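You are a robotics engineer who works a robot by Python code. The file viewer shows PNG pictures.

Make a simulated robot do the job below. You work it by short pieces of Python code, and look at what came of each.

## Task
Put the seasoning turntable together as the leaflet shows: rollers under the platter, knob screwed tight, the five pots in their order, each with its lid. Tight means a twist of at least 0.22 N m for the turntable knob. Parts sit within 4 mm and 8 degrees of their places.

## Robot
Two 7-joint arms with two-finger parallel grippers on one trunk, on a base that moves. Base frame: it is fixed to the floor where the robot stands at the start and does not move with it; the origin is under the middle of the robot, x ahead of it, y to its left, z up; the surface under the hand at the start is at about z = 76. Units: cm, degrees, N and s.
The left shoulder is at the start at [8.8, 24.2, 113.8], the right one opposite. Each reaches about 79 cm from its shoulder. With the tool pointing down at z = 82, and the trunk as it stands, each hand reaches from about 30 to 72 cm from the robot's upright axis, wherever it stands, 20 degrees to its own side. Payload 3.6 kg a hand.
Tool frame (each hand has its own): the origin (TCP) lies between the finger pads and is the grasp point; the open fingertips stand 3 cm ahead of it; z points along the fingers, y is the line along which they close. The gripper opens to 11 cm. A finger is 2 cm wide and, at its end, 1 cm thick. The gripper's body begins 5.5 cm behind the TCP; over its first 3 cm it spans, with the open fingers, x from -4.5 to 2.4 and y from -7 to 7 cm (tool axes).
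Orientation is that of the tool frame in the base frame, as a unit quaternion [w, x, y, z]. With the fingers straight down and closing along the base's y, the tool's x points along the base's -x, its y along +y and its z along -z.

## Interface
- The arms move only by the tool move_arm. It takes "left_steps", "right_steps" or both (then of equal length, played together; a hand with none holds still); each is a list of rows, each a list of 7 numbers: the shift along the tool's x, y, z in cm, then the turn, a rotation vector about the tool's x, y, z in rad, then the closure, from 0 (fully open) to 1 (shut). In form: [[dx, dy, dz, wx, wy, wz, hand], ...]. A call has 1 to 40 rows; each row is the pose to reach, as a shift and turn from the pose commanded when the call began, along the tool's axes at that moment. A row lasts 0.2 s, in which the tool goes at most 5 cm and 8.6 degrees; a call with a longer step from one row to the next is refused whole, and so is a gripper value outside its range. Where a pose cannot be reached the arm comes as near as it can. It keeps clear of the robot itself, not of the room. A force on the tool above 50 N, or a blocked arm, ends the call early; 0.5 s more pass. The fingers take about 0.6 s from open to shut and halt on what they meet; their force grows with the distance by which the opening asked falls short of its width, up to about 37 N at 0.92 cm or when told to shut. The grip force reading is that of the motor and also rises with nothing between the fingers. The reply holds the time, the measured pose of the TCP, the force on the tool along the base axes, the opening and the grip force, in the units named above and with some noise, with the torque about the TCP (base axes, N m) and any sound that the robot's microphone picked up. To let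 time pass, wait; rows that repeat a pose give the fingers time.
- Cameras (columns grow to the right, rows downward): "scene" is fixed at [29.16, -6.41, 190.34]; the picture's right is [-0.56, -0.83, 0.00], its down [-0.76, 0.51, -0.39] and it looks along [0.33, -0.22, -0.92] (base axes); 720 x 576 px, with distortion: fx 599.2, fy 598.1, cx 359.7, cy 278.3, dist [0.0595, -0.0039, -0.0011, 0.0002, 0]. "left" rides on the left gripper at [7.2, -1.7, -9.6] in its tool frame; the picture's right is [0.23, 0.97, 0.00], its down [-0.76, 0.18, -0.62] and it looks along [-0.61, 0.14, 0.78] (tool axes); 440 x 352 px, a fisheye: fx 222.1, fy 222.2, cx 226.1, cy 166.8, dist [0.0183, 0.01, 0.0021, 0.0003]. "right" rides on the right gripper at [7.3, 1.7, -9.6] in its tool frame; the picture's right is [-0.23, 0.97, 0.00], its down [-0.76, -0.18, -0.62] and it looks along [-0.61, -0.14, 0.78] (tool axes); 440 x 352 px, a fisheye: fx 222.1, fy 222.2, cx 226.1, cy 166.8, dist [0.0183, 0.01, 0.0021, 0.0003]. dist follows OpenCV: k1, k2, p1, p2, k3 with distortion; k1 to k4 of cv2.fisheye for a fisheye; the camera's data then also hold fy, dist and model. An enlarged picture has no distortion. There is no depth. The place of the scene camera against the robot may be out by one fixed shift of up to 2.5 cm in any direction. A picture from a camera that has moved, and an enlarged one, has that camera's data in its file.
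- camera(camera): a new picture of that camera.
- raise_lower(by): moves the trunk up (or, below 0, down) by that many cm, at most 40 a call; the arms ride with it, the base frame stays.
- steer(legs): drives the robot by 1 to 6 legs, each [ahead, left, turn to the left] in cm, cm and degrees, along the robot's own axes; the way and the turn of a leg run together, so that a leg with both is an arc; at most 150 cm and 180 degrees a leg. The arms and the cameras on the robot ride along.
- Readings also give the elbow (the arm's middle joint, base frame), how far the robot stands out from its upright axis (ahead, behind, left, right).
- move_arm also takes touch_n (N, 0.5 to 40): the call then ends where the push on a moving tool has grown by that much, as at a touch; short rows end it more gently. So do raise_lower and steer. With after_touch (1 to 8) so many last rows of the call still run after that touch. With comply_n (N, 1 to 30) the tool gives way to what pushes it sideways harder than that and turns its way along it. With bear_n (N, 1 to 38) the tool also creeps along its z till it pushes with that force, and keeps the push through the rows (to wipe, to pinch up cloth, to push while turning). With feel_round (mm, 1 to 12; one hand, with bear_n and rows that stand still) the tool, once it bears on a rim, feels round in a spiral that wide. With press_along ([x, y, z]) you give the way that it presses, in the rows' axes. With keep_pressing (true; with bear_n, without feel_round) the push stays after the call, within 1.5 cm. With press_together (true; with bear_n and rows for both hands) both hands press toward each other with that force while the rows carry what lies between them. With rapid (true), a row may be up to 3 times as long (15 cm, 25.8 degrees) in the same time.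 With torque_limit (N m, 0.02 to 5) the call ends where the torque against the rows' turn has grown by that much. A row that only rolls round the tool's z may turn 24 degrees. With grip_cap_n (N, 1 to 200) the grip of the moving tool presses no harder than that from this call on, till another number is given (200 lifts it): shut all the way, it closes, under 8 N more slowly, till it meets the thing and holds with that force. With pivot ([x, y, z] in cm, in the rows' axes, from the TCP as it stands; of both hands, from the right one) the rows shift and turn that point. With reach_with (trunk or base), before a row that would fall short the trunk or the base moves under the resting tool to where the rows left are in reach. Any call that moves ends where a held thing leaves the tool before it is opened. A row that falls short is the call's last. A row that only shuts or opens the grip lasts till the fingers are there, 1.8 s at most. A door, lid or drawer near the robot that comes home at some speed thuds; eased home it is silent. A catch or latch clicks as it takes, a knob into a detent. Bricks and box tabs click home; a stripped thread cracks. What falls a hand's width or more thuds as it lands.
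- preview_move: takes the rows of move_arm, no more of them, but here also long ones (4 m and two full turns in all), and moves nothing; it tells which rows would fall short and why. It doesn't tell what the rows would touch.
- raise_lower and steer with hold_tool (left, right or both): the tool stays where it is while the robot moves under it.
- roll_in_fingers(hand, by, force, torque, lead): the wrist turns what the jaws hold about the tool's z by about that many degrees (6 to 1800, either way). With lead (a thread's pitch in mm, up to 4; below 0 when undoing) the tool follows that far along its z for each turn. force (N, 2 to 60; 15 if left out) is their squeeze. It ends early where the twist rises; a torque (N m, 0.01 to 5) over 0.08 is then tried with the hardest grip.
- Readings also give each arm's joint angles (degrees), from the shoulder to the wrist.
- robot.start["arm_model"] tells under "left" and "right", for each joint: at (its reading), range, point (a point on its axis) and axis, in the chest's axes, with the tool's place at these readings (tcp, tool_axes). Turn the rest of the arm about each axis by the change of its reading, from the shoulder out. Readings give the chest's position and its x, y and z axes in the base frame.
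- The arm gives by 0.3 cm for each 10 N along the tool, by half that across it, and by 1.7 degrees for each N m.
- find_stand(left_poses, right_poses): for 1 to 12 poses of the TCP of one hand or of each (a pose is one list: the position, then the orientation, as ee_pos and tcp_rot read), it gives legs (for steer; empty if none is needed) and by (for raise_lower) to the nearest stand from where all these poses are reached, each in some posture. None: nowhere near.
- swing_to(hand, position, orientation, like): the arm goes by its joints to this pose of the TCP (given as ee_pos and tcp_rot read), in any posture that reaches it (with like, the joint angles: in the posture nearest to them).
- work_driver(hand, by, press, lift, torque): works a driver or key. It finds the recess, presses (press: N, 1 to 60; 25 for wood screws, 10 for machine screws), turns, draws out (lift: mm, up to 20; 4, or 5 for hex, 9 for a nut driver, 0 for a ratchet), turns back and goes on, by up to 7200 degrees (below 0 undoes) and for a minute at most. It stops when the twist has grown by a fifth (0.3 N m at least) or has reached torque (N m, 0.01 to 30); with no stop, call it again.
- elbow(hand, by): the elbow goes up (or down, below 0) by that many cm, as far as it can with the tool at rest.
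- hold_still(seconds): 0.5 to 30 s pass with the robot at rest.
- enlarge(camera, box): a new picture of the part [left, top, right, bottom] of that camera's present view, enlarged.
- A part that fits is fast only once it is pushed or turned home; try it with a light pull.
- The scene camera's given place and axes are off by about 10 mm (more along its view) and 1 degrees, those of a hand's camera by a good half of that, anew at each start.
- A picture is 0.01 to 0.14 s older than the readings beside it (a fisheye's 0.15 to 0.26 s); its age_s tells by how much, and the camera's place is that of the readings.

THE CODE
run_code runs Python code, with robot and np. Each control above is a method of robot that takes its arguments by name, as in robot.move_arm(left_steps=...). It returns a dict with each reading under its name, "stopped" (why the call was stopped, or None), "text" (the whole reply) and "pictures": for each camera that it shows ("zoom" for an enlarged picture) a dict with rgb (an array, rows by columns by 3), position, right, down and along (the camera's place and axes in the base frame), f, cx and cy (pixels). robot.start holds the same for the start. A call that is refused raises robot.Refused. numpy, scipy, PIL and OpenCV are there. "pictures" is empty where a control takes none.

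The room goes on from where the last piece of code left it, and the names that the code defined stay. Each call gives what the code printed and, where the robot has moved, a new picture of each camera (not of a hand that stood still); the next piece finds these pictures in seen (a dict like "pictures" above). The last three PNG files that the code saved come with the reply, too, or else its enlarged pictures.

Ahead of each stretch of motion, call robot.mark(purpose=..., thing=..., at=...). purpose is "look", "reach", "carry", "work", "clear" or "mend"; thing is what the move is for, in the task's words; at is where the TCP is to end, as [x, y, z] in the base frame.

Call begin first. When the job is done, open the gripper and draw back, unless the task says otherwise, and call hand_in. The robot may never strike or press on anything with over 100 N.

Request:
begin()

```text
The code runs in /workdir/runs/start0.
time_s: 0.0
left_ee_pos: [34.53, -4.85, 112.52]
left_tcp_rot: [0.0, 0.0, 1.0, 0.0]
left_contact_force: [-0.4, 0.5, -0.3]
left_moment: [0.03, -0.04, -0.01]
left_finger_gap: 10.99
left_grip_force: 0.1
left_joint angles: [134.1, 5.1, -88.4, 101.2, -90.7, 106.6, -117.9]
left_elbow: [35.14, 24.08, 130.84]
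right_ee_pos: [41.46, -39.11, 110.44]
right_tcp_rot: [0.0, 0.0, 1.0, 0.001]
right_contact_force: [1.0, 0.2, 0.8]
right_moment: [-0.05, 0.02, 0.03]
right_finger_gap: 10.97
right_grip_force: 0.1
right_joint angles: [122.4, 74.8, -84.8, 110.4, 163.9, -146.3, 97.6]
right_elbow: [19.06, -53.37, 117.95]
trunk travel left (down, up): [-25.5, 50.8]
robot x, y, heading: [-0.08, -0.2, -0.0]
stands out: [46.6, 27.0, 30.6, 60.1]
chest position: [6.93, -0.05, 114.28]
chest axes: [[0.9815, 0.0, -0.1913], [0.0, 1.0, 0.0002], [0.1913, -0.0002, 0.9815]]
at 0 s; pictures: scene, right, left
```

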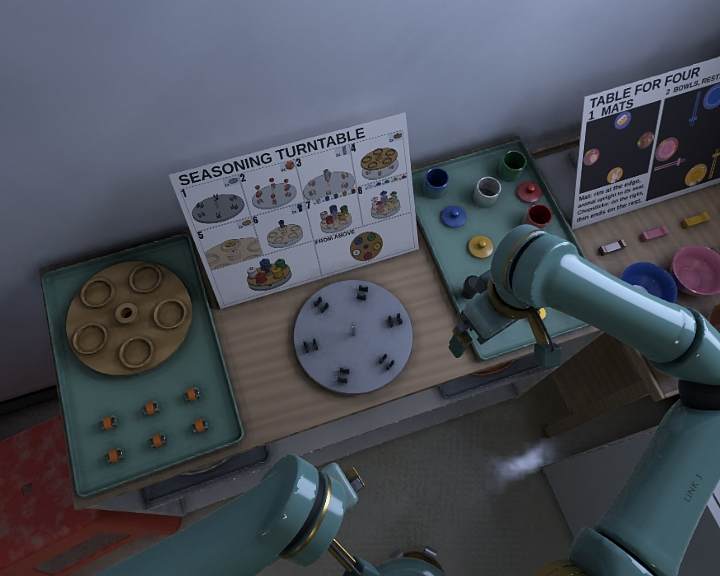

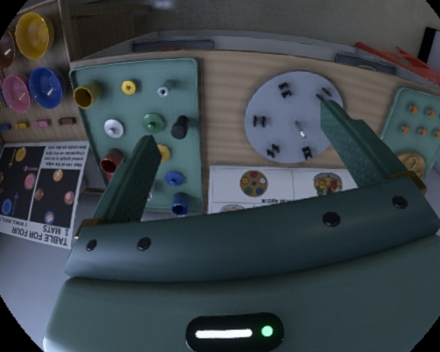

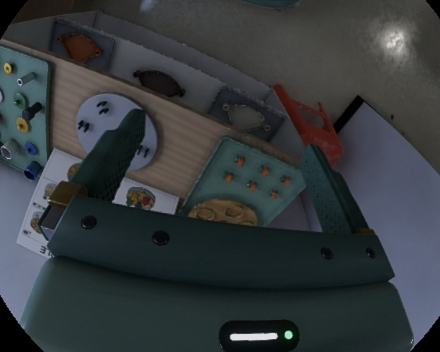

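```python
from PIL import Image
import cv2
print(robot.start.keys())
print({k:(v if k!='rgb' else v.shape) for k,v in robot.start['pictures']['scene'].items()})
r=robot.enlarge(camera='scene',box=[165,105,425,315])
print(r['text'])
z=r['pictures']['zoom']
print({k:(v if k!='rgb' else v.shape) for k,v in z.items()})
Image.fromarray(z['rgb']).save('leaf.png')
```

```text
dict_keys(['stopped', 'text', 'time_s', 'left_ee_pos', 'left_tcp_rot', 'left_contact_force', 'left_moment', 'left_finger_gap', 'left_grip_force', 'left_joint angles', 'left_elbow', 'right_ee_pos', 'right_tcp_rot', 'right_contact_force', 'right_moment', 'right_finger_gap', 'right_grip_force', 'right_joint angles', 'right_elbow', 'trunk travel left (down, up)', 'robot x, y, heading', 'stands out', 'chest position', 'chest axes', 'pictures', 'arm_model'])
{'position': array([ 29.16,  -6.41, 190.34]), 'right': array([-0.556 , -0.8312,  0.    ]), 'down': array([-0.7643,  0.5113, -0.3929]), 'along': array([ 0.3266, -0.2185, -0.9196]), 'f': 599.2, 'cx': 359.7, 'cy': 278.3, 'fy': 598.1, 'dist': array([ 0.0595, -0.0039, -0.0011,  0.0002,  0.    ]), 'model': 'radial', 'age_s': 0.08, 'rgb': (576, 720, 3)}
2.76 times; it has an f, cx and cy of its own
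{'position': array([ 29.16,  -6.41, 190.34]), 'right': array([-0.556 , -0.8312,  0.    ]), 'down': array([-0.7643,  0.5113, -0.3929]), 'along': array([ 0.3266, -0.2185, -0.9196]), 'f': 1656.6, 'cx': 537.2, 'cy': 476.8, 'age_s': 0.08, 'rgb': (579, 720, 3)}
at 0 s; pictures: leaf.png
```

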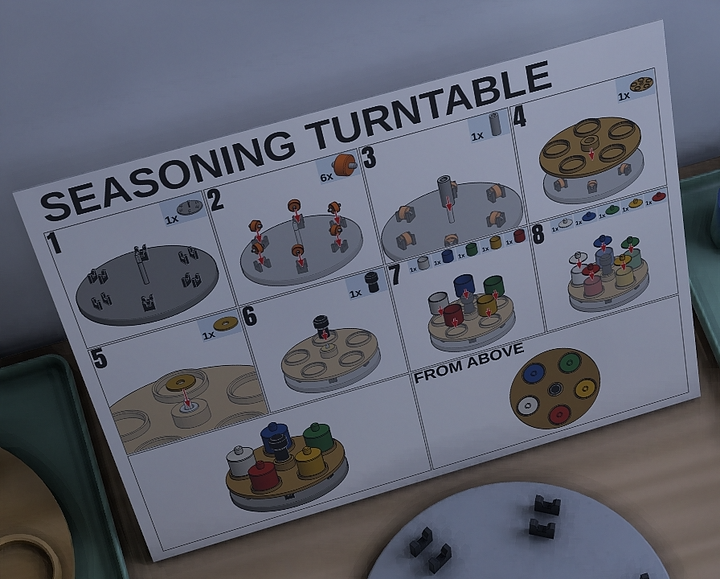

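```python
def zoom(cam,box,name=None):
    r=robot.enlarge(camera=cam,box=list(map(int,box)))
    z=r['pictures']['zoom']
    if name: Image.fromarray(z['rgb']).save(name)
    return z
def bright(a,g=0.7):
    return (255*(a/255.)**g).astype(np.uint8)
z1=zoom('scene',[180,150,300,250],'a.png')
z2=zoom('scene',[290,125,410,225],'b.png')
z3=zoom('scene',[195,205,315,305],'c.png')
```

```text
at 0 s; pictures: a.png, b.png, c.png
```

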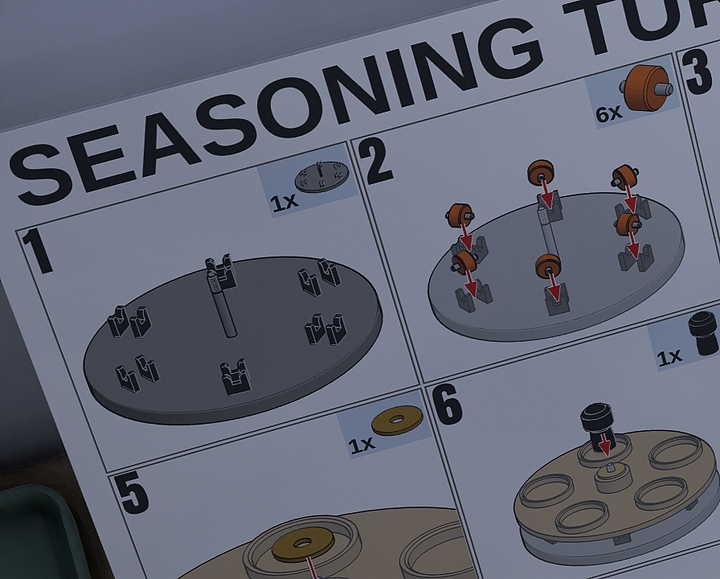

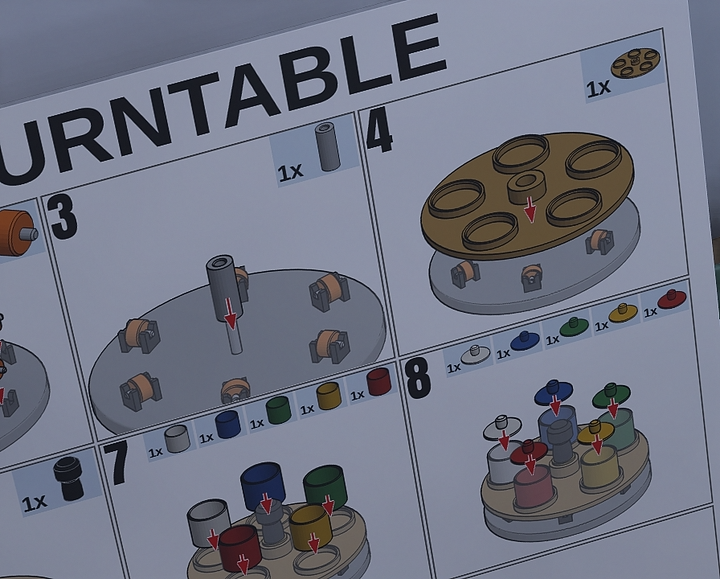

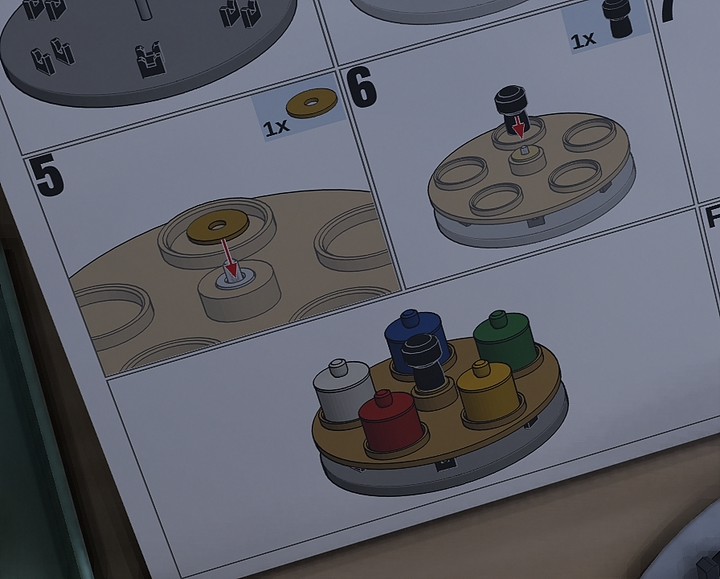

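```python
z1=zoom('scene',[300,180,420,280],'a.png')
z2=zoom('scene',[405,130,595,370],'b.png')
z3=zoom('scene',[35,230,255,505],'c.png')
```

```text
at 0 s; pictures: a.png, b.png, c.png
```

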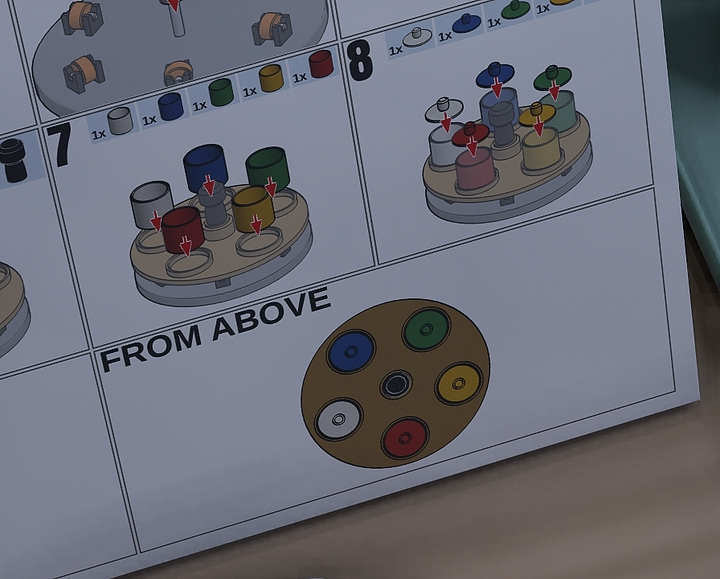

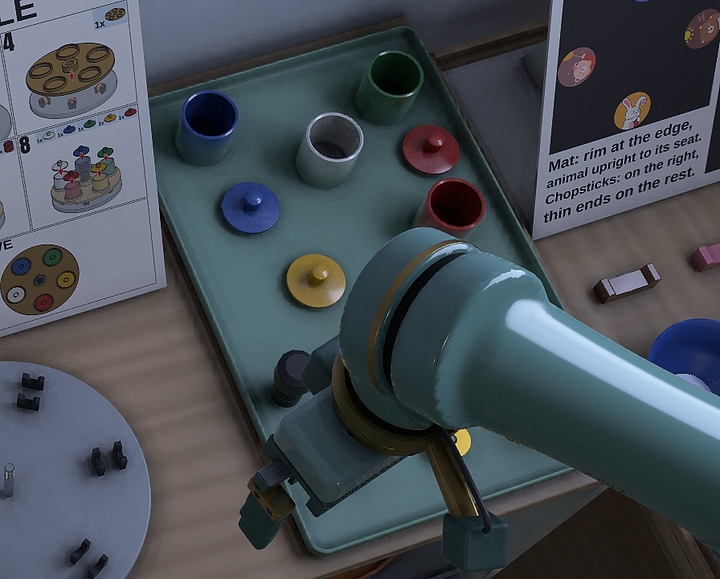

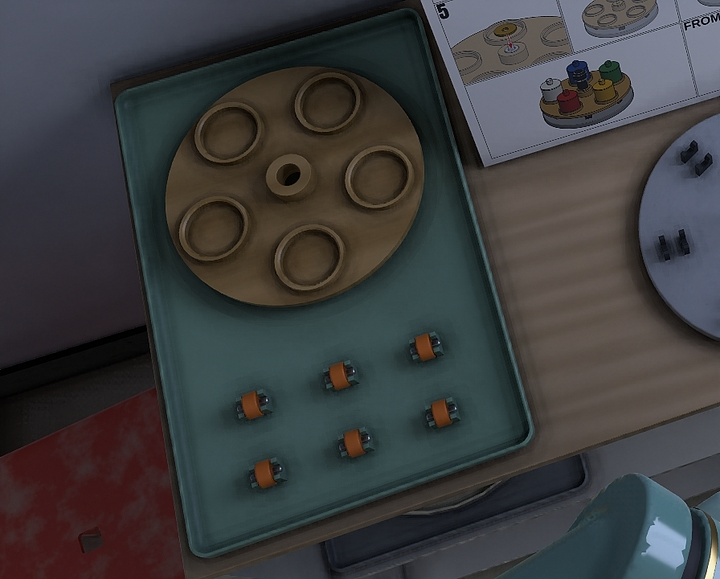

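```python
z1=zoom('scene',[95,375,215,475]);Image.fromarray(bright(z1['rgb'])).save('a.png')
z2=zoom('scene',[288,275,418,400]);Image.fromarray(bright(z2['rgb'])).save('b.png')
z3=zoom('right',[60,50,220,220]);Image.fromarray(bright(z3['rgb'])).save('c.png')
print({k:(v if k!='rgb' else v.shape) for k,v in z3.items()})
print({k:(v if k!='rgb' else v.shape) for k,v in robot.start['pictures']['right'].items()})
print({k:(v if k!='rgb' else v.shape) for k,v in robot.start['pictures']['left'].items()})
print(robot.start['arm_model'])
```

```text
{'position': array([ 34.16, -37.5 , 120.12]), 'right': array([ 0.2269,  0.9739, -0.0018]), 'down': array([ 0.7616, -0.1763,  0.6236]), 'along': array([ 0.6071, -0.1429, -0.7817]), 'f': 434.1, 'cx': 446.9, 'cy': 310.5, 'age_s': 0.227, 'rgb': (440, 440, 3)}
{'position': array([ 34.16, -37.5 , 120.12]), 'right': array([ 0.2269,  0.9739, -0.0018]), 'down': array([ 0.7616, -0.1763,  0.6236]), 'along': array([ 0.6071, -0.1429, -0.7817]), 'f': 222.1, 'cx': 226.1, 'cy': 166.8, 'fy': 222.2, 'dist': array([0.0183, 0.01  , 0.0021, 0.0003]), 'model': 'fisheye', 'age_s': 0.227, 'rgb': (352, 440, 3)}
{'position': array([ 27.25,  -6.74, 122.19]), 'right': array([-0.228 ,  0.9737,  0.0014]), 'down': array([0.761 , 0.1773, 0.6241]), 'along': array([ 0.6074,  0.1434, -0.7813]), 'f': 222.1, 'cx': 226.1, 'cy': 166.8, 'fy': 222.2, 'dist': array([0.0183, 0.01  , 0.0021, 0.0003]), 'model': 'fisheye', 'age_s': 0.202, 'rgb': (352, 440, 3)}
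{'left': {'at': [134.1, 5.08, -88.41, 101.21, -90.66, 106.64, -117.89], 'range': [[-66.0, 170.0], [-23.0, 147.0], [-147.0, 147.0], [2.0, 144.0], [-164.0, 164.0], [-164.0, 164.0], [-172.0, 172.0]], 'point': [[1.94, 17.39, 0.01], [1.94, 24.2, 0.01], [8.63, 25.03, 6.5], [24.37, 24.06, 21.89], [25.56, 14.59, 23.42], [23.69, -4.88, 22.35], [24.74, -4.88, 16.95]], 'axis': [[0.0, -1.0, 0.0002], [-0.6963, 0.0002, 0.7178], [-0.715, -0.0887, -0.6935], [0.6978, -0.0278, -0.7158], [0.0956, 0.9939, 0.0545], [0.6556, 0.4052, 0.6372], [-0.1912, 0.0002, 0.9815]], 'slides': [False, False, False, False, False, False, False], 'tcp': [27.32, -4.88, 3.7], 'tool_axes': [[-0.9815, -0.0002, -0.1912], [-0.0001, 1.0, -0.0002], [0.1912, -0.0002, -0.9815]]}, 'right': {'at': [122.39, 74.77, -84.84, 110.42, 163.86, -146.35, 97.62], 'range': [[-66.0, 170.0], [-23.0, 147.0], [-147.0, 147.0], [2.0, 144.0], [-164.0, 164.0], [-164.0, 164.0], [-172.0, 172.0]], 'point': [[1.94, -17.34, 0.02], [1.94, -24.15, 0.02], [4.01, -33.18, 1.34], [11.08, -53.49, 6.15], [18.33, -50.5, 11.78], [30.82, -39.1, 21.67], [31.88, -39.11, 16.27]], 'axis': [[0.0, -1.0, 0.0002], [0.5362, -0.0002, -0.8441], [0.2217, -0.9649, 0.141], [-0.6072, -0.0234, 0.7942], [0.6377, 0.5819, 0.5047], [0.9381, 0.1149, -0.3267], [0.1915, -0.0012, -0.9815]], 'slides': [False, False, False, False, False, False, False], 'tcp': [34.46, -39.12, 3.02], 'tool_axes': [[-0.9815, -0.0007, -0.1915], [-0.0005, 1.0, -0.0013], [0.1915, -0.0012, -0.9815]]}}
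at 0 s; pictures: a.png, b.png, c.png
```

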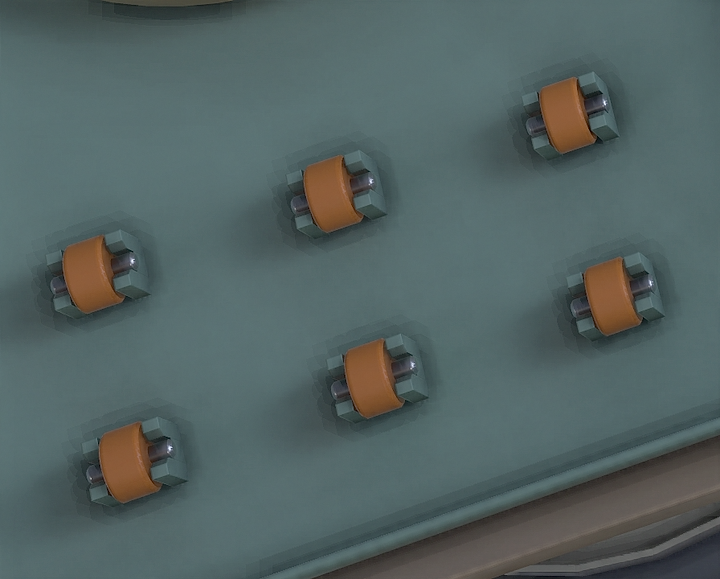

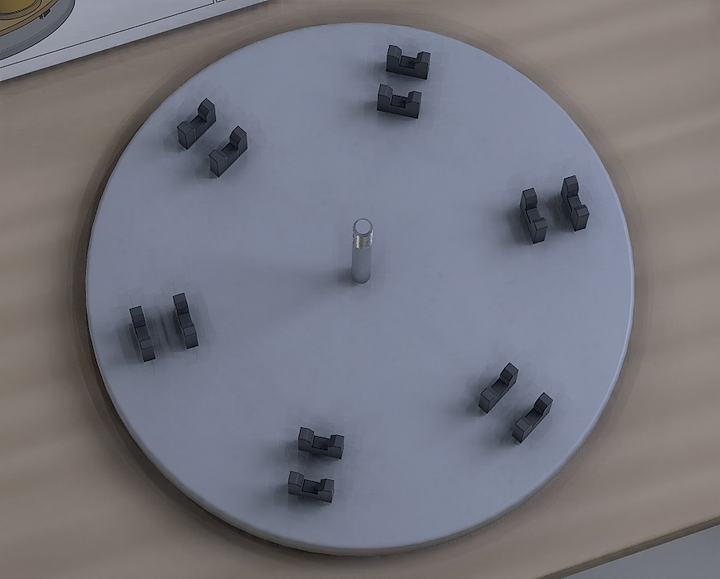

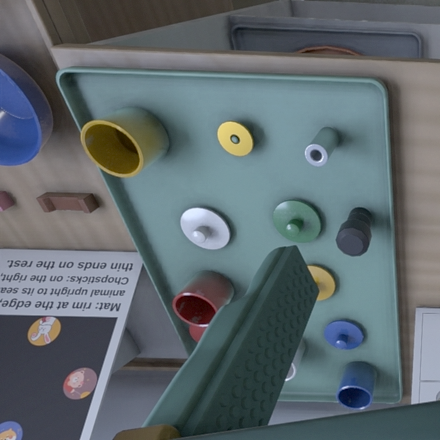

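```python
from scipy.spatial.transform import Rotation as Rot
from scipy.optimize import least_squares
np.set_printoptions(precision=2,suppress=True,linewidth=150)
def Rcam(p): return np.stack([p['right'],p['down'],p['along']],1)
def ray_c(p,uv):
    uv=np.atleast_2d(np.array(uv,float))
    fx=p['f'];fy=p.get('fy',fx)
    K=np.array([[fx,0,p['cx']],[0,fy,p['cy']],[0,0,1.]])
    if 'dist' in p and p.get('model')=='fisheye':
        n=cv2.fisheye.undistortPoints(uv[:,None,:],K,np.array(p['dist'],float))[:,0]
    elif 'dist' in p:
        n=cv2.undistortPoints(uv[:,None,:],K,np.array(p['dist'],float))[:,0]
    else:
        n=(uv-[p['cx'],p['cy']])/[fx,fy]
    d=np.c_[n,np.ones(len(n))]
    return d/np.linalg.norm(d,axis=1)[:,None]
def ray(p,uv): return ray_c(p,uv)@Rcam(p).T
def onz(p,uv,z):
    d=ray(p,uv); t=(z-p['position'][2])/d[:,2]
    return np.squeeze(p['position']+d*t[:,None])
def proj(p,X):
    X=np.atleast_2d(np.array(X,float)); c=(X-p['position'])@Rcam(p)
    fx=p['f'];fy=p.get('fy',fx)
    K=np.array([[fx,0,p['cx']],[0,fy,p['cy']],[0,0,1.]])
    if 'dist' in p and p.get('model')=='fisheye':
        return cv2.fisheye.projectPoints(c[:,None,:],np.zeros(3),np.zeros(3),K,np.array(p['dist'],float))[0][:,0]
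    elif 'dist' in p:
        return cv2.projectPoints(c[:,None,:],np.zeros(3),np.zeros(3),K,np.array(p['dist'],float))[0][:,0]
    return c[:,:2]/c[:,2:]*[fx,fy]+[p['cx'],p['cy']]
def tri(obs):
    A=np.zeros((3,3));b=np.zeros(3)
    for p,uv in obs:
        d=ray(p,uv)[0];M=np.eye(3)-np.outer(d,d);A+=M;b+=M@p['position']
    X=np.linalg.solve(A,b)
    return X,[np.linalg.norm((np.eye(3)-np.outer(ray(p,uv)[0],ray(p,uv)[0]))@(X-p['position'])) for p,uv in obs]
S0=robot.start['pictures']['scene'];R0=robot.start['pictures']['right'];L0=robot.start['pictures']['left']
zS_rol,zS_base,zR_tray=z1,z2,z3
zR_base=zoom('right',[238,62,352,176]);Image.fromarray(bright(zR_base['rgb'])).resize((880,880),Image.LANCZOS).save('a.png')
zL_rol=zoom('left',[180,130,310,240]);Image.fromarray(bright(zL_rol['rgb'],.6)).resize((zL_rol['rgb'].shape[1]*2,zL_rol['rgb'].shape[0]*2),Image.LANCZOS).save('b.png')
zL_base=zoom('left',[65,85,170,180]);Image.fromarray(bright(zL_base['rgb'],.6)).resize((zL_base['rgb'].shape[1]*2,zL_base['rgb'].shape[0]*2),Image.LANCZOS).save('c.png')
print(zR_base['rgb'].shape,zL_rol['rgb'].shape,zL_base['rgb'].shape)
print(onz(zS_base,[361,277],77.5))
print(onz(zS_rol,[[90,272],[330,193],[565,115],[127,460],[370,377],[612,295]],78))
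```

```text
(440, 440, 3) (440, 440, 3) (440, 440, 3)
[ 59.87 -25.43  77.5 ]
[[70.8  21.16 78.  ]
 [68.82 13.69 78.  ]
 [66.87  6.25 78.  ]
 [64.82 22.63 78.  ]
 [62.89 15.2  78.  ]
 [60.91  7.68 78.  ]]
at 0 s; pictures: a.png, b.png, c.png
```

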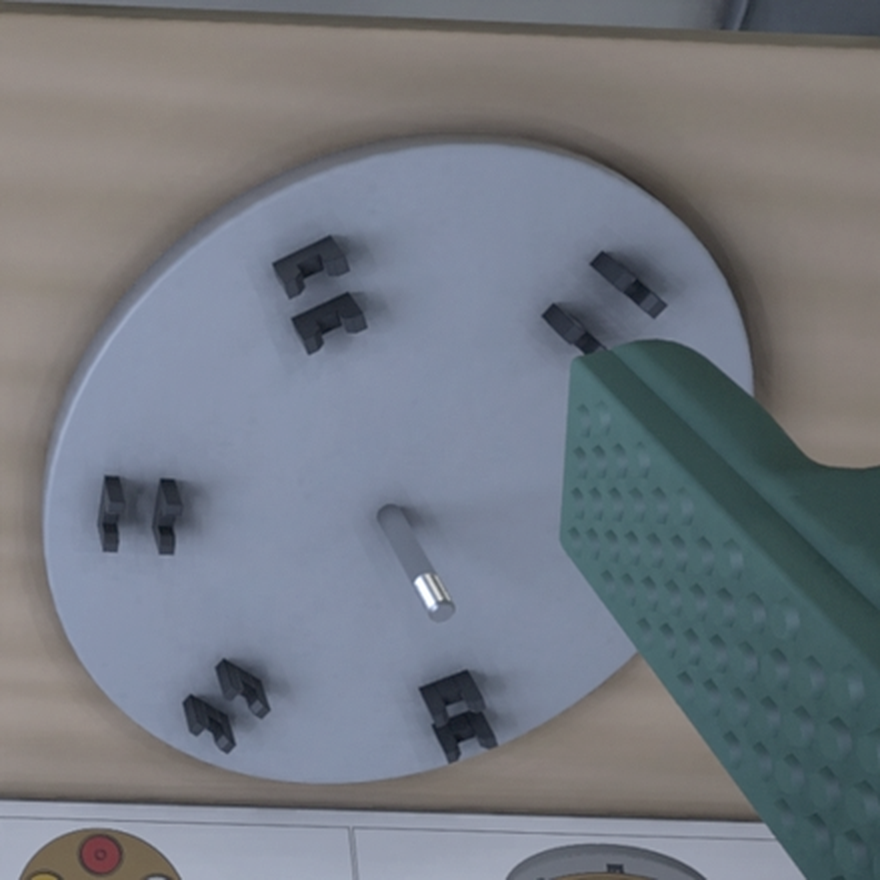

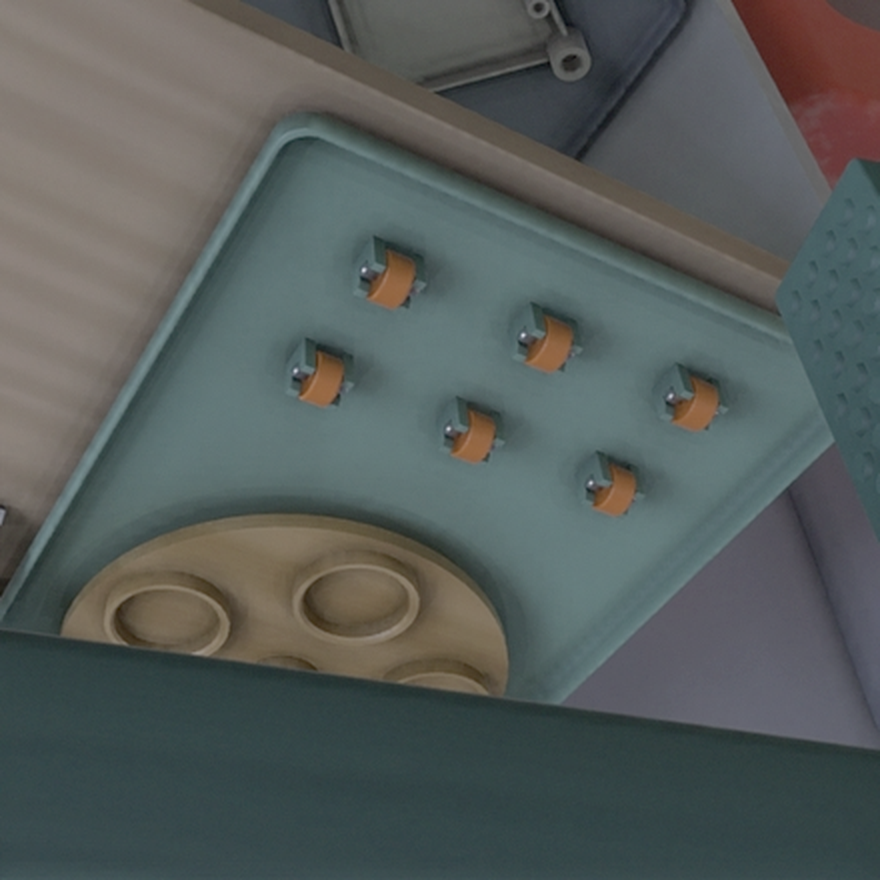

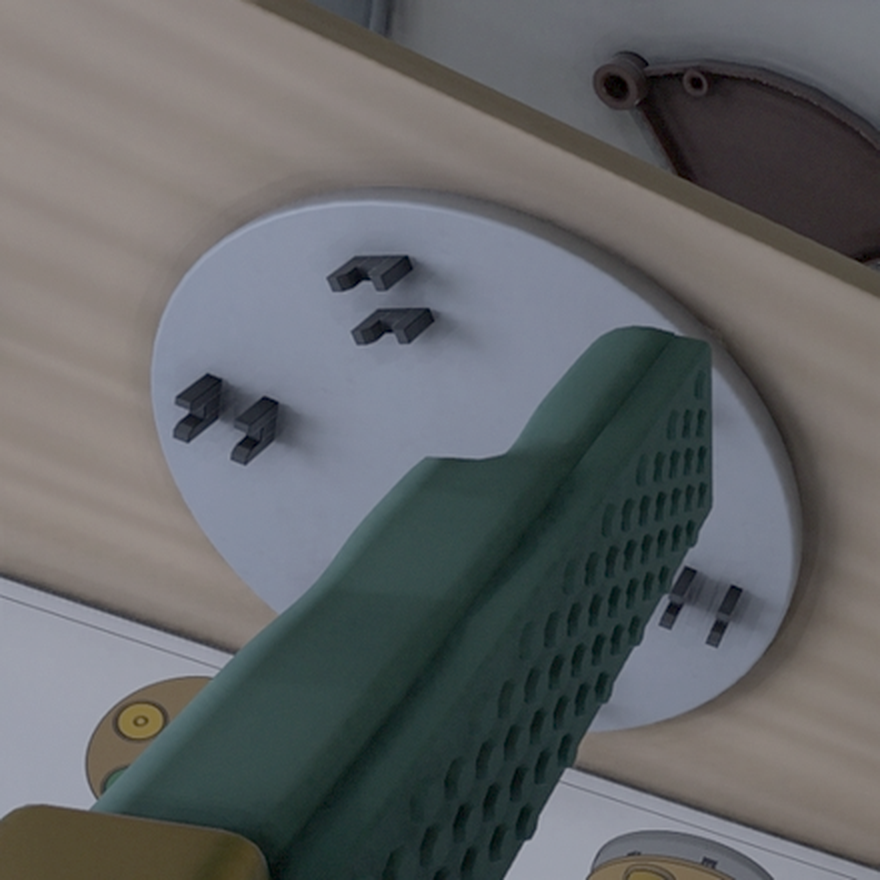

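```python
h=lambda a:(np.array(a,float)+.5)/2-.5
print('pin base',tri([(zS_base,[361,277]),(zR_base,h([391,516]))]))
print('pin top',tri([(zS_base,[363,226]),(zR_base,h([442,610]))]))
Sr=[[90,272],[330,193],[565,115],[127,460],[370,377],[612,295]]
Lr=[[615,490],[473,437],[322,379],[696,404],[550,345],[392,280]]
for a,b in zip(Sr,Lr): print(tri([(zS_rol,a),(zL_rol,h(b))]))
# forks centres
for n,s,r,l in [('B',[575,203],[111,515],[198,408]),('Bi',[533,215],[168,517],[255,430]),('C',[532,417],[311,268],[370,273]),('Ci',[498,388],[330,322],[393,326])]:
    print(n,tri([(zS_base,s),(zR_base,h(r))]),tri([(zL_base,h(l)),(zR_base,h(r))]),tri([(zL_base,h(l)),(zS_base,s)]))
```

```text
pin base (array([ 61.13, -26.2 ,  73.16]), [np.float64(0.07739292946478771), np.float64(0.07739292946481151)])
pin top (array([ 61.03, -26.32,  80.09]), [np.float64(0.046413511417552525), np.float64(0.04641351141754398)])
(array([73.6 , 21.62, 71.89]), [np.float64(1.160389411188283), np.float64(1.160389411188295)])
(array([71.22, 13.42, 72.49]), [np.float64(1.3363645089182645), np.float64(1.336364508918266)])
(array([68.72,  5.34, 73.28]), [np.float64(1.460356970302508), np.float64(1.460356970302501)])
(array([67.5 , 23.47, 71.34]), [np.float64(1.051090295790704), np.float64(1.051090295790694)])
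(array([65.28, 15.29, 71.75]), [np.float64(1.2287674744766017), np.float64(1.228767474476593)])
(array([62.79,  7.03, 72.62]), [np.float64(1.3704812954928451), np.float64(1.3704812954928391)])
B (array([ 58.83, -36.2 ,  72.86]), [np.float64(0.16352919385420947), np.float64(0.16352919385420397)]) (array([ 55.43, -36.44,  79.82]), [np.float64(0.08620009832633638), np.float64(0.08620009832634293)]) (array([ 55.8 , -34.94,  80.76]), [np.float64(1.2358460918294436), np.float64(1.2358460918294338)])
Bi (array([ 59.3 , -34.2 ,  73.12]), [np.float64(0.10548829103494416), np.float64(0.1054882910349478)]) (array([ 55.88, -34.69,  79.84]), [np.float64(0.07346688293686601), np.float64(0.07346688293686687)]) (array([ 56.38, -33.29,  80.58]), [np.float64(1.2922262512126972), np.float64(1.292226251212677)])
C (array([ 51.48, -28.68,  73.43]), [np.float64(0.14168377883828442), np.float64(0.1416837788382723)]) (array([ 49.01, -29.84,  79.94]), [np.float64(0.050657603374866404), np.float64(0.05065760337487789)]) (array([ 49.1 , -28.04,  81.67]), [np.float64(1.2573124189645646), np.float64(1.2573124189645668)])
Ci (array([ 53.36, -28.18,  73.53]), [np.float64(0.1203312239876408), np.float64(0.12033122398763371)]) (array([ 50.71, -29.38,  79.94]), [np.float64(0.07548532767070233), np.float64(0.0754853276706967)]) (array([ 50.92, -27.71,  81.34]), [np.float64(1.2939734154074873), np.float64(1.2939734154074611)])
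at 0 s; pictures: none, as the robot has not moved
```

```python
def up(z,name,s=2,g=.7):
    a=bright(z['rgb'],g)
    Image.fromarray(a).resize((int(a.shape[1]*s),int(a.shape[0]*s)),Image.LANCZOS).save(name)
zS_t1=zoom('scene',[415,140,555,252]);up(zS_t1,'a.png',1.5)
zL_t=zoom('left',[0,50,70,190]);up(zL_t,'b.png',2)
zS_pl=zoom('scene',[55,250,205,385]);up(zS_pl,'c.png',1.5)
```

```text
at 0 s; pictures: a.png, b.png, c.png
```

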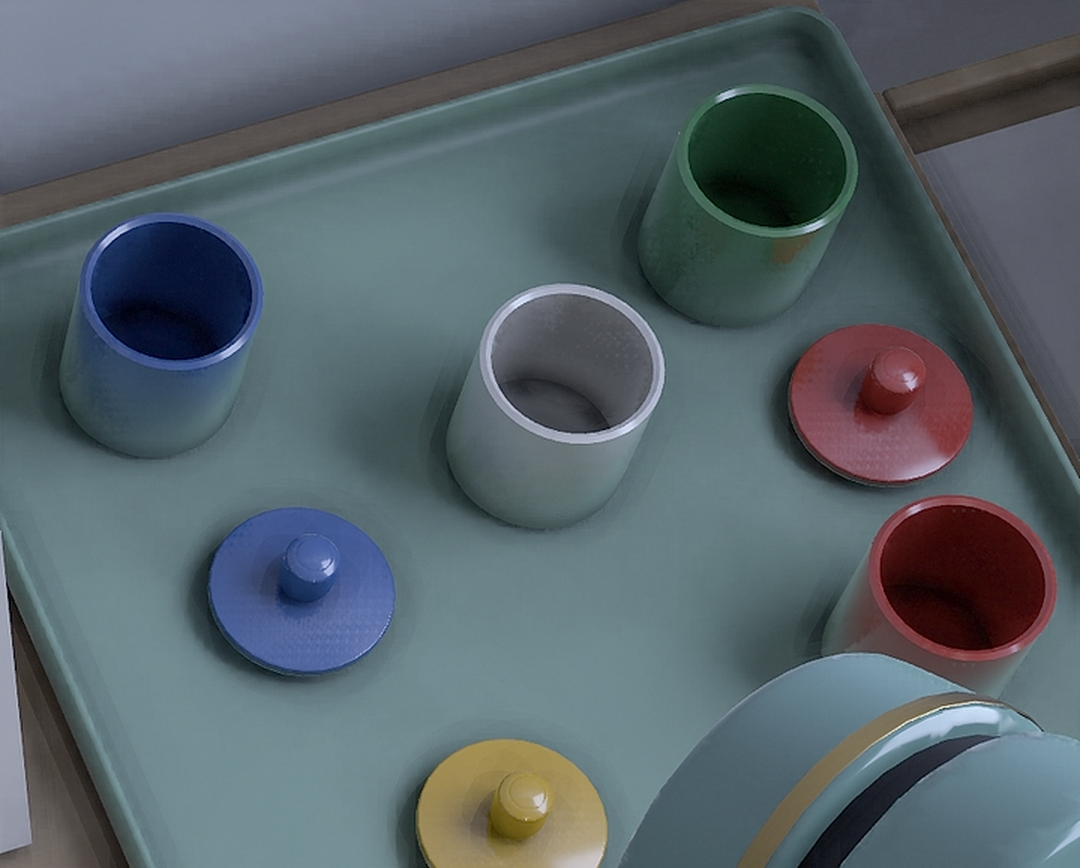

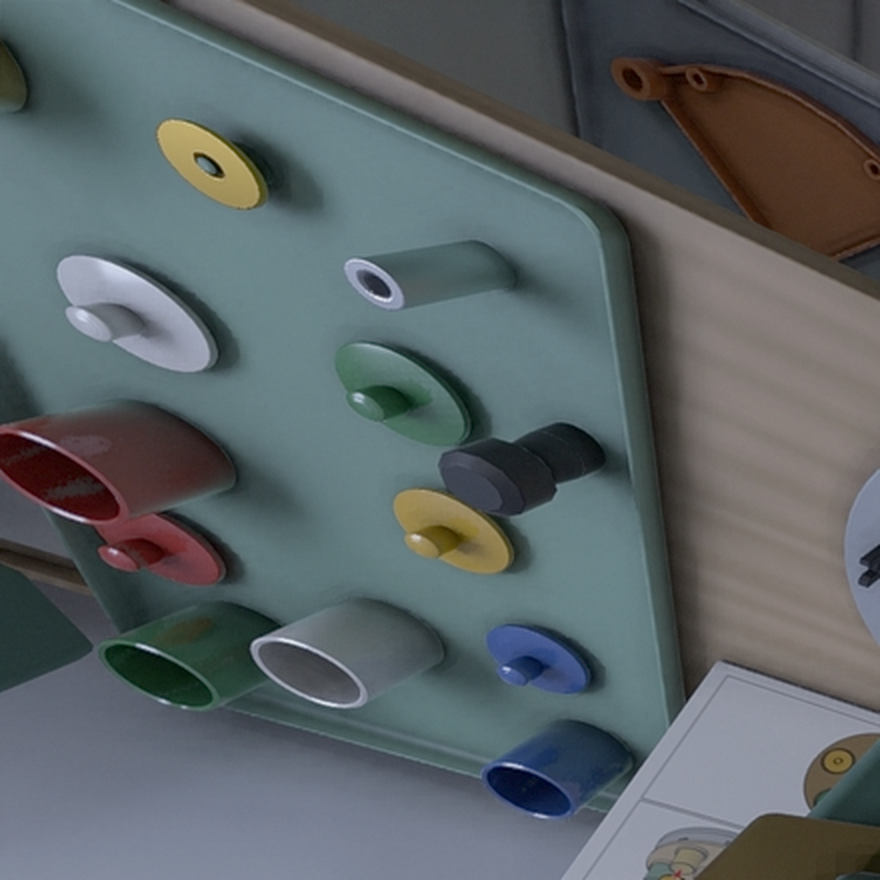

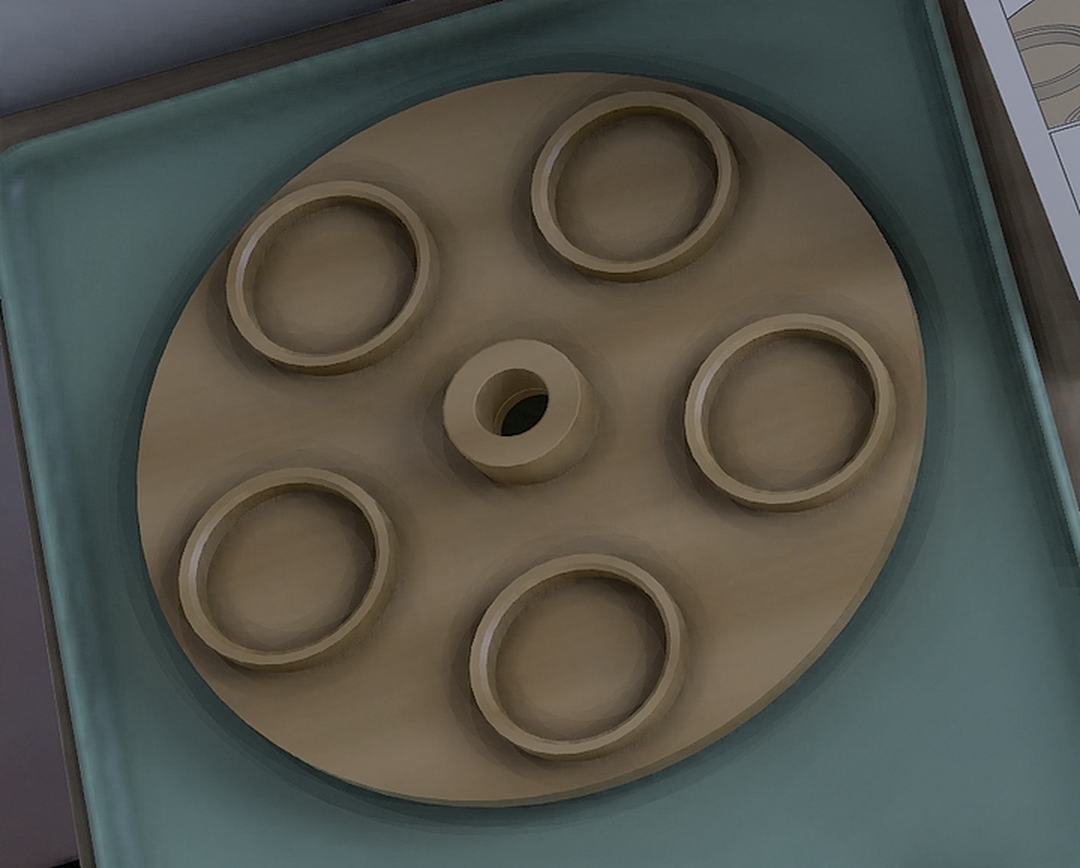

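```python
def hs(a,s): return (np.array(a,float)+.5)/s-.5
OBS={}
def add(n,cam,p,uv): OBS.setdefault(n,[]).append((cam,p,np.array(uv,float)))
for n,uv in dict(pot_b=(173,291),pot_w=(572,363),pot_g=(768,161),pot_r=(962,577),lid_b=(312,558),lid_r=(898,369),lid_y=(523,795)).items(): add(n,'S',zS_t1,hs(uv,1.5))
for n,uv in dict(pot_b=(527,789),pot_w=(309,672),pot_g=(160,677),pot_r=(57,473),lid_b=(512,675),lid_r=(116,559),lid_y=(421,544),lid_w=(87,322),lid_g=(363,403),sleeve=(374,284),washer=(211,164),knob=(476,482)).items(): add(n,'L',zL_t,hs(uv,2))
for n,uv in dict(pot_b=(355,398),pot_r=(194,307),washer=(235,139),sleeve=(316,154),knob=(351,242),lid_w=(199,236),lid_g=(294,228),lid_b=(344,342)).items(): add(n,'R',zR_tray,uv)
for i,(a,b) in enumerate(zip(Sr,Lr)): add('rol%d'%i,'S',zS_rol,a);add('rol%d'%i,'L',zL_rol,h(b))
add('pinb','S',zS_base,[361,275]);add('pinb','R',zR_base,h([391,516]))
add('pint','S',zS_base,[363,226]);add('pint','R',zR_base,h([442,610]))
for n,s,r,l in [('B',[575,203],[111,515],[198,408]),('Bi',[533,215],[168,517],[255,430]),('C',[532,417],[311,268],[370,273]),('Ci',[498,388],[330,322],[393,326]),('A',[408,62],[209,723],None),('Ai',[399,101],[243,688],None),('D',[311,487],[628,285],None),('F',[197,124],[464,733],None),('Fi',[228,151],[452,698],None),('E',[143,333],None,[724,615]),('Ei',[186,320],None,[678,598])]:
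    add(n,'S',zS_base,s)
    if r: add(n,'R',zR_base,h(r))
    if l: add(n,'L',zL_base,h(l))
def corr(p,c):
    # c: shift (camera axes, cm), rotvec (camera axes, deg)
    q=dict(p);R=Rcam(p);q['position']=p['position']+R@c[:3];R2=R@Rot.from_rotvec(np.radians(c[3:])).as_matrix()
    q['right'],q['down'],q['along']=R2.T;return q
names=list(OBS)
def res(x):
    C=dict(S=x[:6],L=x[6:12],R=x[12:18]);X=x[18:].reshape(-1,3);r=[]
    for n,P in zip(names,X):
        for cam,p,uv in OBS[n]:
            q=corr(p,C[cam]);r+=list((proj(q,P)[0]-uv)/q['f']/(0.0008 if cam=='S' else 0.002))
    r+=list(x[:3]/1.7)+list(x[3:6]/.7)
    for o in (6,12): r+=list(x[o:o+3]/.35)+list(x[o+3:o+6]/.4)
    for grp in (['rol%d'%i for i in range(6)],['pot_b','pot_w','pot_g','pot_r'],['lid_b','lid_r','lid_y','lid_w','lid_g'],['A','Ai','B','Bi','C','Ci','D','E','Ei','F','Fi']):
        zz=X[[names.index(g) for g in grp],2];r+=list((zz-zz.mean())/.05)
    return np.array(r)
x0=np.r_[np.zeros(18),np.concatenate([tri([(p,uv) for c,p,uv in OBS[n]])[0] for n in names])]
s=least_squares(res,x0)
print(s.cost,s.x[:18].reshape(3,6))
MAP=dict(zip(names,s.x[18:].reshape(-1,3)))
for n in names: print(n,MAP[n])
CS=s.x[:6];CL=s.x[6:12];CR=s.x[12:18]
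Sc=corr(S0,CS)
print('edge',onz(Sc,[[90,508],[300,432],[440,385],[595,330]],76))
print('platter hub',onz(corr(zS_pl,CS),hs([513,402],1.5),79.5))
print('leaflet bottom',onz(Sc,[[220,309],[418,250]],76))
print('potY',onz(corr(zR_tray,CR),[110,148],MAP['pot_b'][2]))
```

```text
19.423114955034436 [[ 1.12 -0.5   2.59 -0.37  0.71 -0.16]
 [ 0.26 -0.01 -0.04 -0.18  0.1   0.38]
 [-0.16  0.12  0.02 -0.06  0.13 -0.23]]
pot_b [ 76.02 -60.16  81.71]
pot_w [ 68.35 -67.75  81.71]
pot_g [ 70.48 -76.17  81.72]
pot_r [ 57.55 -72.23  81.67]
lid_b [ 68.07 -59.11  79.7 ]
lid_r [ 64.04 -76.14  79.72]
lid_y [ 59.49 -59.61  79.71]
lid_w [ 50.19 -68.16  79.71]
lid_g [ 51.54 -58.05  79.72]
sleeve [ 44.4  -51.81  82.03]
washer [ 42.31 -60.06  78.3 ]
knob [ 53.1  -51.82  82.38]
rol0 [69.16 17.95 77.65]
rol1 [67.27 10.65 77.65]
rol2 [65.37  3.37 77.65]
rol3 [63.34 19.43 77.65]
rol4 [61.48 12.17 77.65]
rol5 [59.57  4.83 77.65]
pinb [ 58.31 -27.52  78.31]
pint [ 58.32 -27.6   84.37]
B [ 55.82 -36.52  79.06]
Bi [ 56.31 -34.75  79.06]
C [ 49.34 -29.82  79.07]
Ci [ 51.08 -29.36  79.07]
A [ 64.82 -34.26  79.06]
Ai [ 63.57 -32.95  79.06]
D [ 51.88 -20.85  79.06]
F [ 67.37 -25.3   79.06]
Fi [ 65.66 -25.74  79.06]
E [ 60.93 -18.62  79.06]
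Ei [ 60.45 -20.36  79.06]
edge [[ 58.14  26.71  76.  ]
 [ 48.8   -9.53  76.  ]
 [ 41.5  -36.01  76.  ]
 [ 33.52 -67.71  76.  ]]
platter hub [85.47  6.03 79.5 ]
leaflet bottom [[ 77.86  -8.94  76.  ]
 [ 66.65 -49.22  76.  ]]
potY [ 39.95 -69.31  81.71]
at 0 s; pictures: none, as the robot has not moved
```

```python
TH=-14.6
U=np.array([np.cos(np.radians(TH)),np.sin(np.radians(TH)),0]);V=np.array([-U[1],U[0],0]);Z=np.array([0,0,1.])
def uv(P): P=np.array(P);return np.array([P@U,P@V,P[2]])
def W(u,v,z): return u*U+v*V+z*Z
D0=np.diag([-1.,1,-1])
def Rd(yaw): return Rot.from_euler('z',yaw,degrees=True).as_matrix()@D0
def q_of(R): q=Rot.from_matrix(R).as_quat();return [float(q[3]),float(q[0]),float(q[1]),float(q[2])]
def R_of(q): return Rot.from_quat([q[1],q[2],q[3],q[0]]).as_matrix()
def pose(P,R): return [float(a) for a in P]+q_of(R)
MAP['pot_y']=np.array([39.95,-69.31,81.71]);MAP['platter']=np.array([85.47,6.03,79.5])
for n in MAP: print(n,uv(MAP[n]),end='; ')
print()
def at(n,z): P=MAP[n].copy();P[2]=z;return P
Lp=[pose(at('rol0',80),Rd(TH-90)),pose(at('rol5',80),Rd(TH-90)),pose(at('A',82),Rd(-46)),pose(at('B',82),Rd(-106)),pose(at('F',82),Rd(-166)),pose(at('platter',81),Rd(TH))]
Rp=[pose(at('pot_g',82),Rd(TH)),pose(at('pot_b',82),Rd(TH)),pose(at('pot_y',82),Rd(TH)),pose(at('sleeve',82),Rd(TH)),pose(at('pint',90),Rd(TH))]
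print(robot.find_stand(left_poses=Lp,right_poses=Rp))
print(robot.find_stand(left_poses=Lp))
print(robot.find_stand(right_poses=Rp))
for i in range(4):
    r=robot.camera(camera='left');p=r['pictures']['left'];print(p['position'],np.round(p['right'],4).tolist(),r.keys())
```

```text
pot_b [ 88.72 -39.06  81.71]; pot_w [ 83.22 -48.33  81.71]; pot_g [ 87.41 -55.94  81.72]; pot_r [ 73.9  -55.39  81.67]; lid_b [ 80.77 -40.04  79.7 ]; lid_r [ 81.16 -57.54  79.72]; lid_y [ 72.6  -42.69  79.71]; lid_w [ 65.75 -53.3   79.71]; lid_g [ 64.5  -43.18  79.72]; sleeve [ 56.02 -38.95  82.03]; washer [ 56.09 -47.46  78.3 ]; knob [ 64.44 -36.77  82.38]; rol0 [62.4  34.8  77.65]; rol1 [62.41 27.26 77.65]; rol2 [62.41 19.74 77.65]; rol3 [56.4  34.77 77.65]; rol4 [56.43 27.27 77.65]; rol5 [56.43 19.69 77.65]; pinb [ 63.36 -11.94  78.31]; pint [ 63.39 -12.01  84.37]; B [ 63.22 -21.27  79.06]; Bi [ 63.25 -19.44  79.06]; C [ 55.27 -16.42  79.07]; Ci [ 56.83 -15.53  79.07]; A [ 71.36 -16.82  79.06]; Ai [ 69.82 -15.86  79.06]; D [55.46 -7.1  79.06]; F [71.57 -7.51 79.06]; Fi [70.02 -8.36 79.06]; E [63.66 -2.66 79.06]; Ei [63.63 -4.47 79.06]; pot_y [ 56.13 -57.    81.71]; platter [81.19 27.38 79.5 ]; 
{'stopped': None, 'text': 'legs: None\nby: None', 'legs': None, 'by': None, 'pictures': {}}
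{'stopped': None, 'text': 'legs: [[15.0, 0.0, 0.0], [0.0, 0.0, -60.0]]\nby: 0.0', 'legs': [[15.0, 0.0, 0.0], [0.0, 0.0, -60.0]], 'by': 0.0, 'pictures': {}}
{'stopped': None, 'text': 'legs: [[15.0, -30.0, 0.0]]\nby: 0.0', 'legs': [[15.0, -30.0, 0.0]], 'by': 0.0, 'pictures': {}}
[ 27.25  -6.74 122.19] [-0.228, 0.9737, 0.0014] dict_keys(['stopped', 'text', 'taken', 'pictures'])
[ 27.25  -6.74 122.19] [-0.228, 0.9737, 0.0014] dict_keys(['stopped', 'text', 'taken', 'pictures'])
[ 27.25  -6.74 122.19] [-0.228, 0.9737, 0.0014] dict_keys(['stopped', 'text', 'taken', 'pictures'])
[ 27.25  -6.74 122.19] [-0.228, 0.9737, 0.0014] dict_keys(['stopped', 'text', 'taken', 'pictures'])
at 0 s; pictures: scene
```

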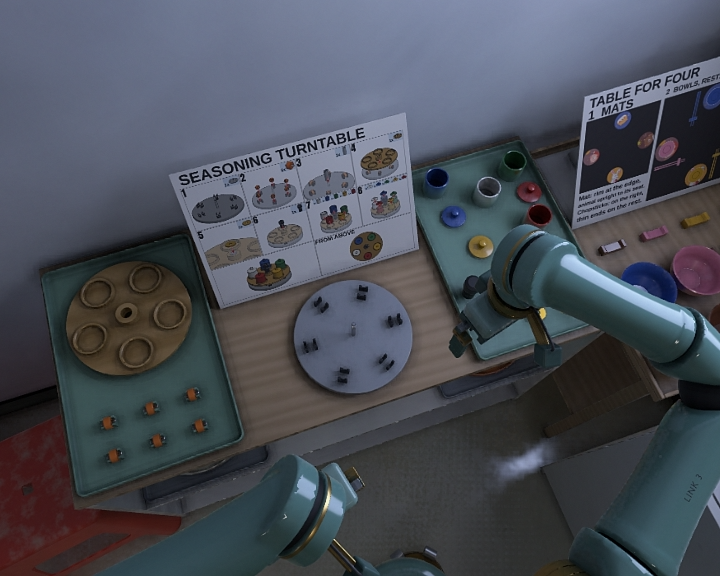

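```python
AM=robot.start['arm_model']
def fk(side,q):
    m=AM[side];R=np.eye(3);t=np.zeros(3);pts=[];axs=[]
    for a,p,ax,qq in zip(m['at'],m['point'],m['axis'],q):
        p=np.array(p);ax=np.array(ax)/np.linalg.norm(ax)
        pts.append(R@p+t);axs.append(R@ax)
        Rj=Rot.from_rotvec(ax*np.radians(qq-a)).as_matrix()
        t=R@(p-Rj@p)+t;R=R@Rj
    return R@np.array(m['tcp'])+t,R@np.array(m['tool_axes']).T,np.array(pts),np.array(axs)
def chest(r): return np.array(r['chest position']),np.array(r['chest axes']).T
def ik(side,P,R,ch,q0,w=0.002,margin=3):
    c,Rc=ch;Pl=Rc.T@(np.array(P)-c);Rl=Rc.T@R
    rg=np.array(AM[side]['range'],float);lo=rg[:,0]+margin;hi=rg[:,1]-margin
    q0=np.clip(np.array(q0,float),lo+.01,hi-.01)
    def f(q):
        p,Rr,_,_=fk(side,q);return np.r_[p-Pl,20*Rot.from_matrix(Rr@Rl.T).as_rotvec(),w*(q-q0)]
    s=least_squares(f,q0,bounds=(lo,hi),max_nfev=60)
    return s.x,np.linalg.norm(s.fun[:6])
for side in('left','right'):
    p,R,pts,axs=fk(side,np.zeros(7));print(side,p,R);print(np.c_[pts,axs])
z=zoom('scene',[380,290,720,576]);up(z,'a.png',1.3,.6)
z=zoom('left',[120,0,420,130]);up(z,'b.png',2,.6)
print(onz(Sc,[[543,467],[575,550],[660,430],[545,430],[560,440],[420,550]],0))
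print(onz(Sc,[[543,467],[575,550],[660,430]],40))
print(onz(Sc,[[655,398],[600,335],[690,385]],76))
```

```text
left [  1.98  24.2  -78.99] [[-1. -0.  0.]
 [-0.  1. -0.]
 [-0. -0. -1.]]
[[  1.94  17.39   0.01   0.    -1.     0.  ]
 [  1.94  24.2    0.01   1.     0.     0.  ]
 [  1.95  24.2   -9.35  -0.     0.     1.  ]
 [  4.88  24.2  -31.19   0.    -1.     0.  ]
 [  1.96  24.2  -40.41  -0.     0.     1.  ]
 [  1.97  24.2  -59.99  -0.    -0.87   0.5 ]
 [  1.98  24.2  -65.5   -0.     0.     1.  ]]
right [  1.99 -24.18 -78.97] [[-1.  0.  0.]
 [ 0.  1. -0.]
 [-0. -0. -1.]]
[[  1.94 -17.34   0.02   0.    -1.     0.  ]
 [  1.94 -24.15   0.02  -1.    -0.    -0.  ]
 [  1.95 -24.16  -9.34   0.    -0.    -1.  ]
 [  4.88 -24.17 -31.18   0.    -1.     0.  ]
 [  1.98 -24.17 -40.38   0.    -0.    -1.  ]
 [  1.99 -24.17 -59.97   0.    -0.87  -0.5 ]
 [  1.99 -24.18 -65.48   0.    -0.    -1.  ]]
[[  12.75  -65.61    0.  ]
 [  -9.06  -58.28    0.  ]
 [   1.57 -102.36    0.  ]
 [  20.61  -73.29    0.  ]
 [  15.86  -75.1     0.  ]
 [  15.03  -21.69    0.  ]]
[[ 16.37 -53.4   40.  ]
 [ -0.81 -47.63  40.  ]
 [  7.57 -82.33  40.  ]]
[[ 17.63 -67.77  76.  ]
 [ 32.23 -67.82  76.  ]
 [ 15.87 -74.9   76.  ]]
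at 0 s; pictures: a.png, b.png
```

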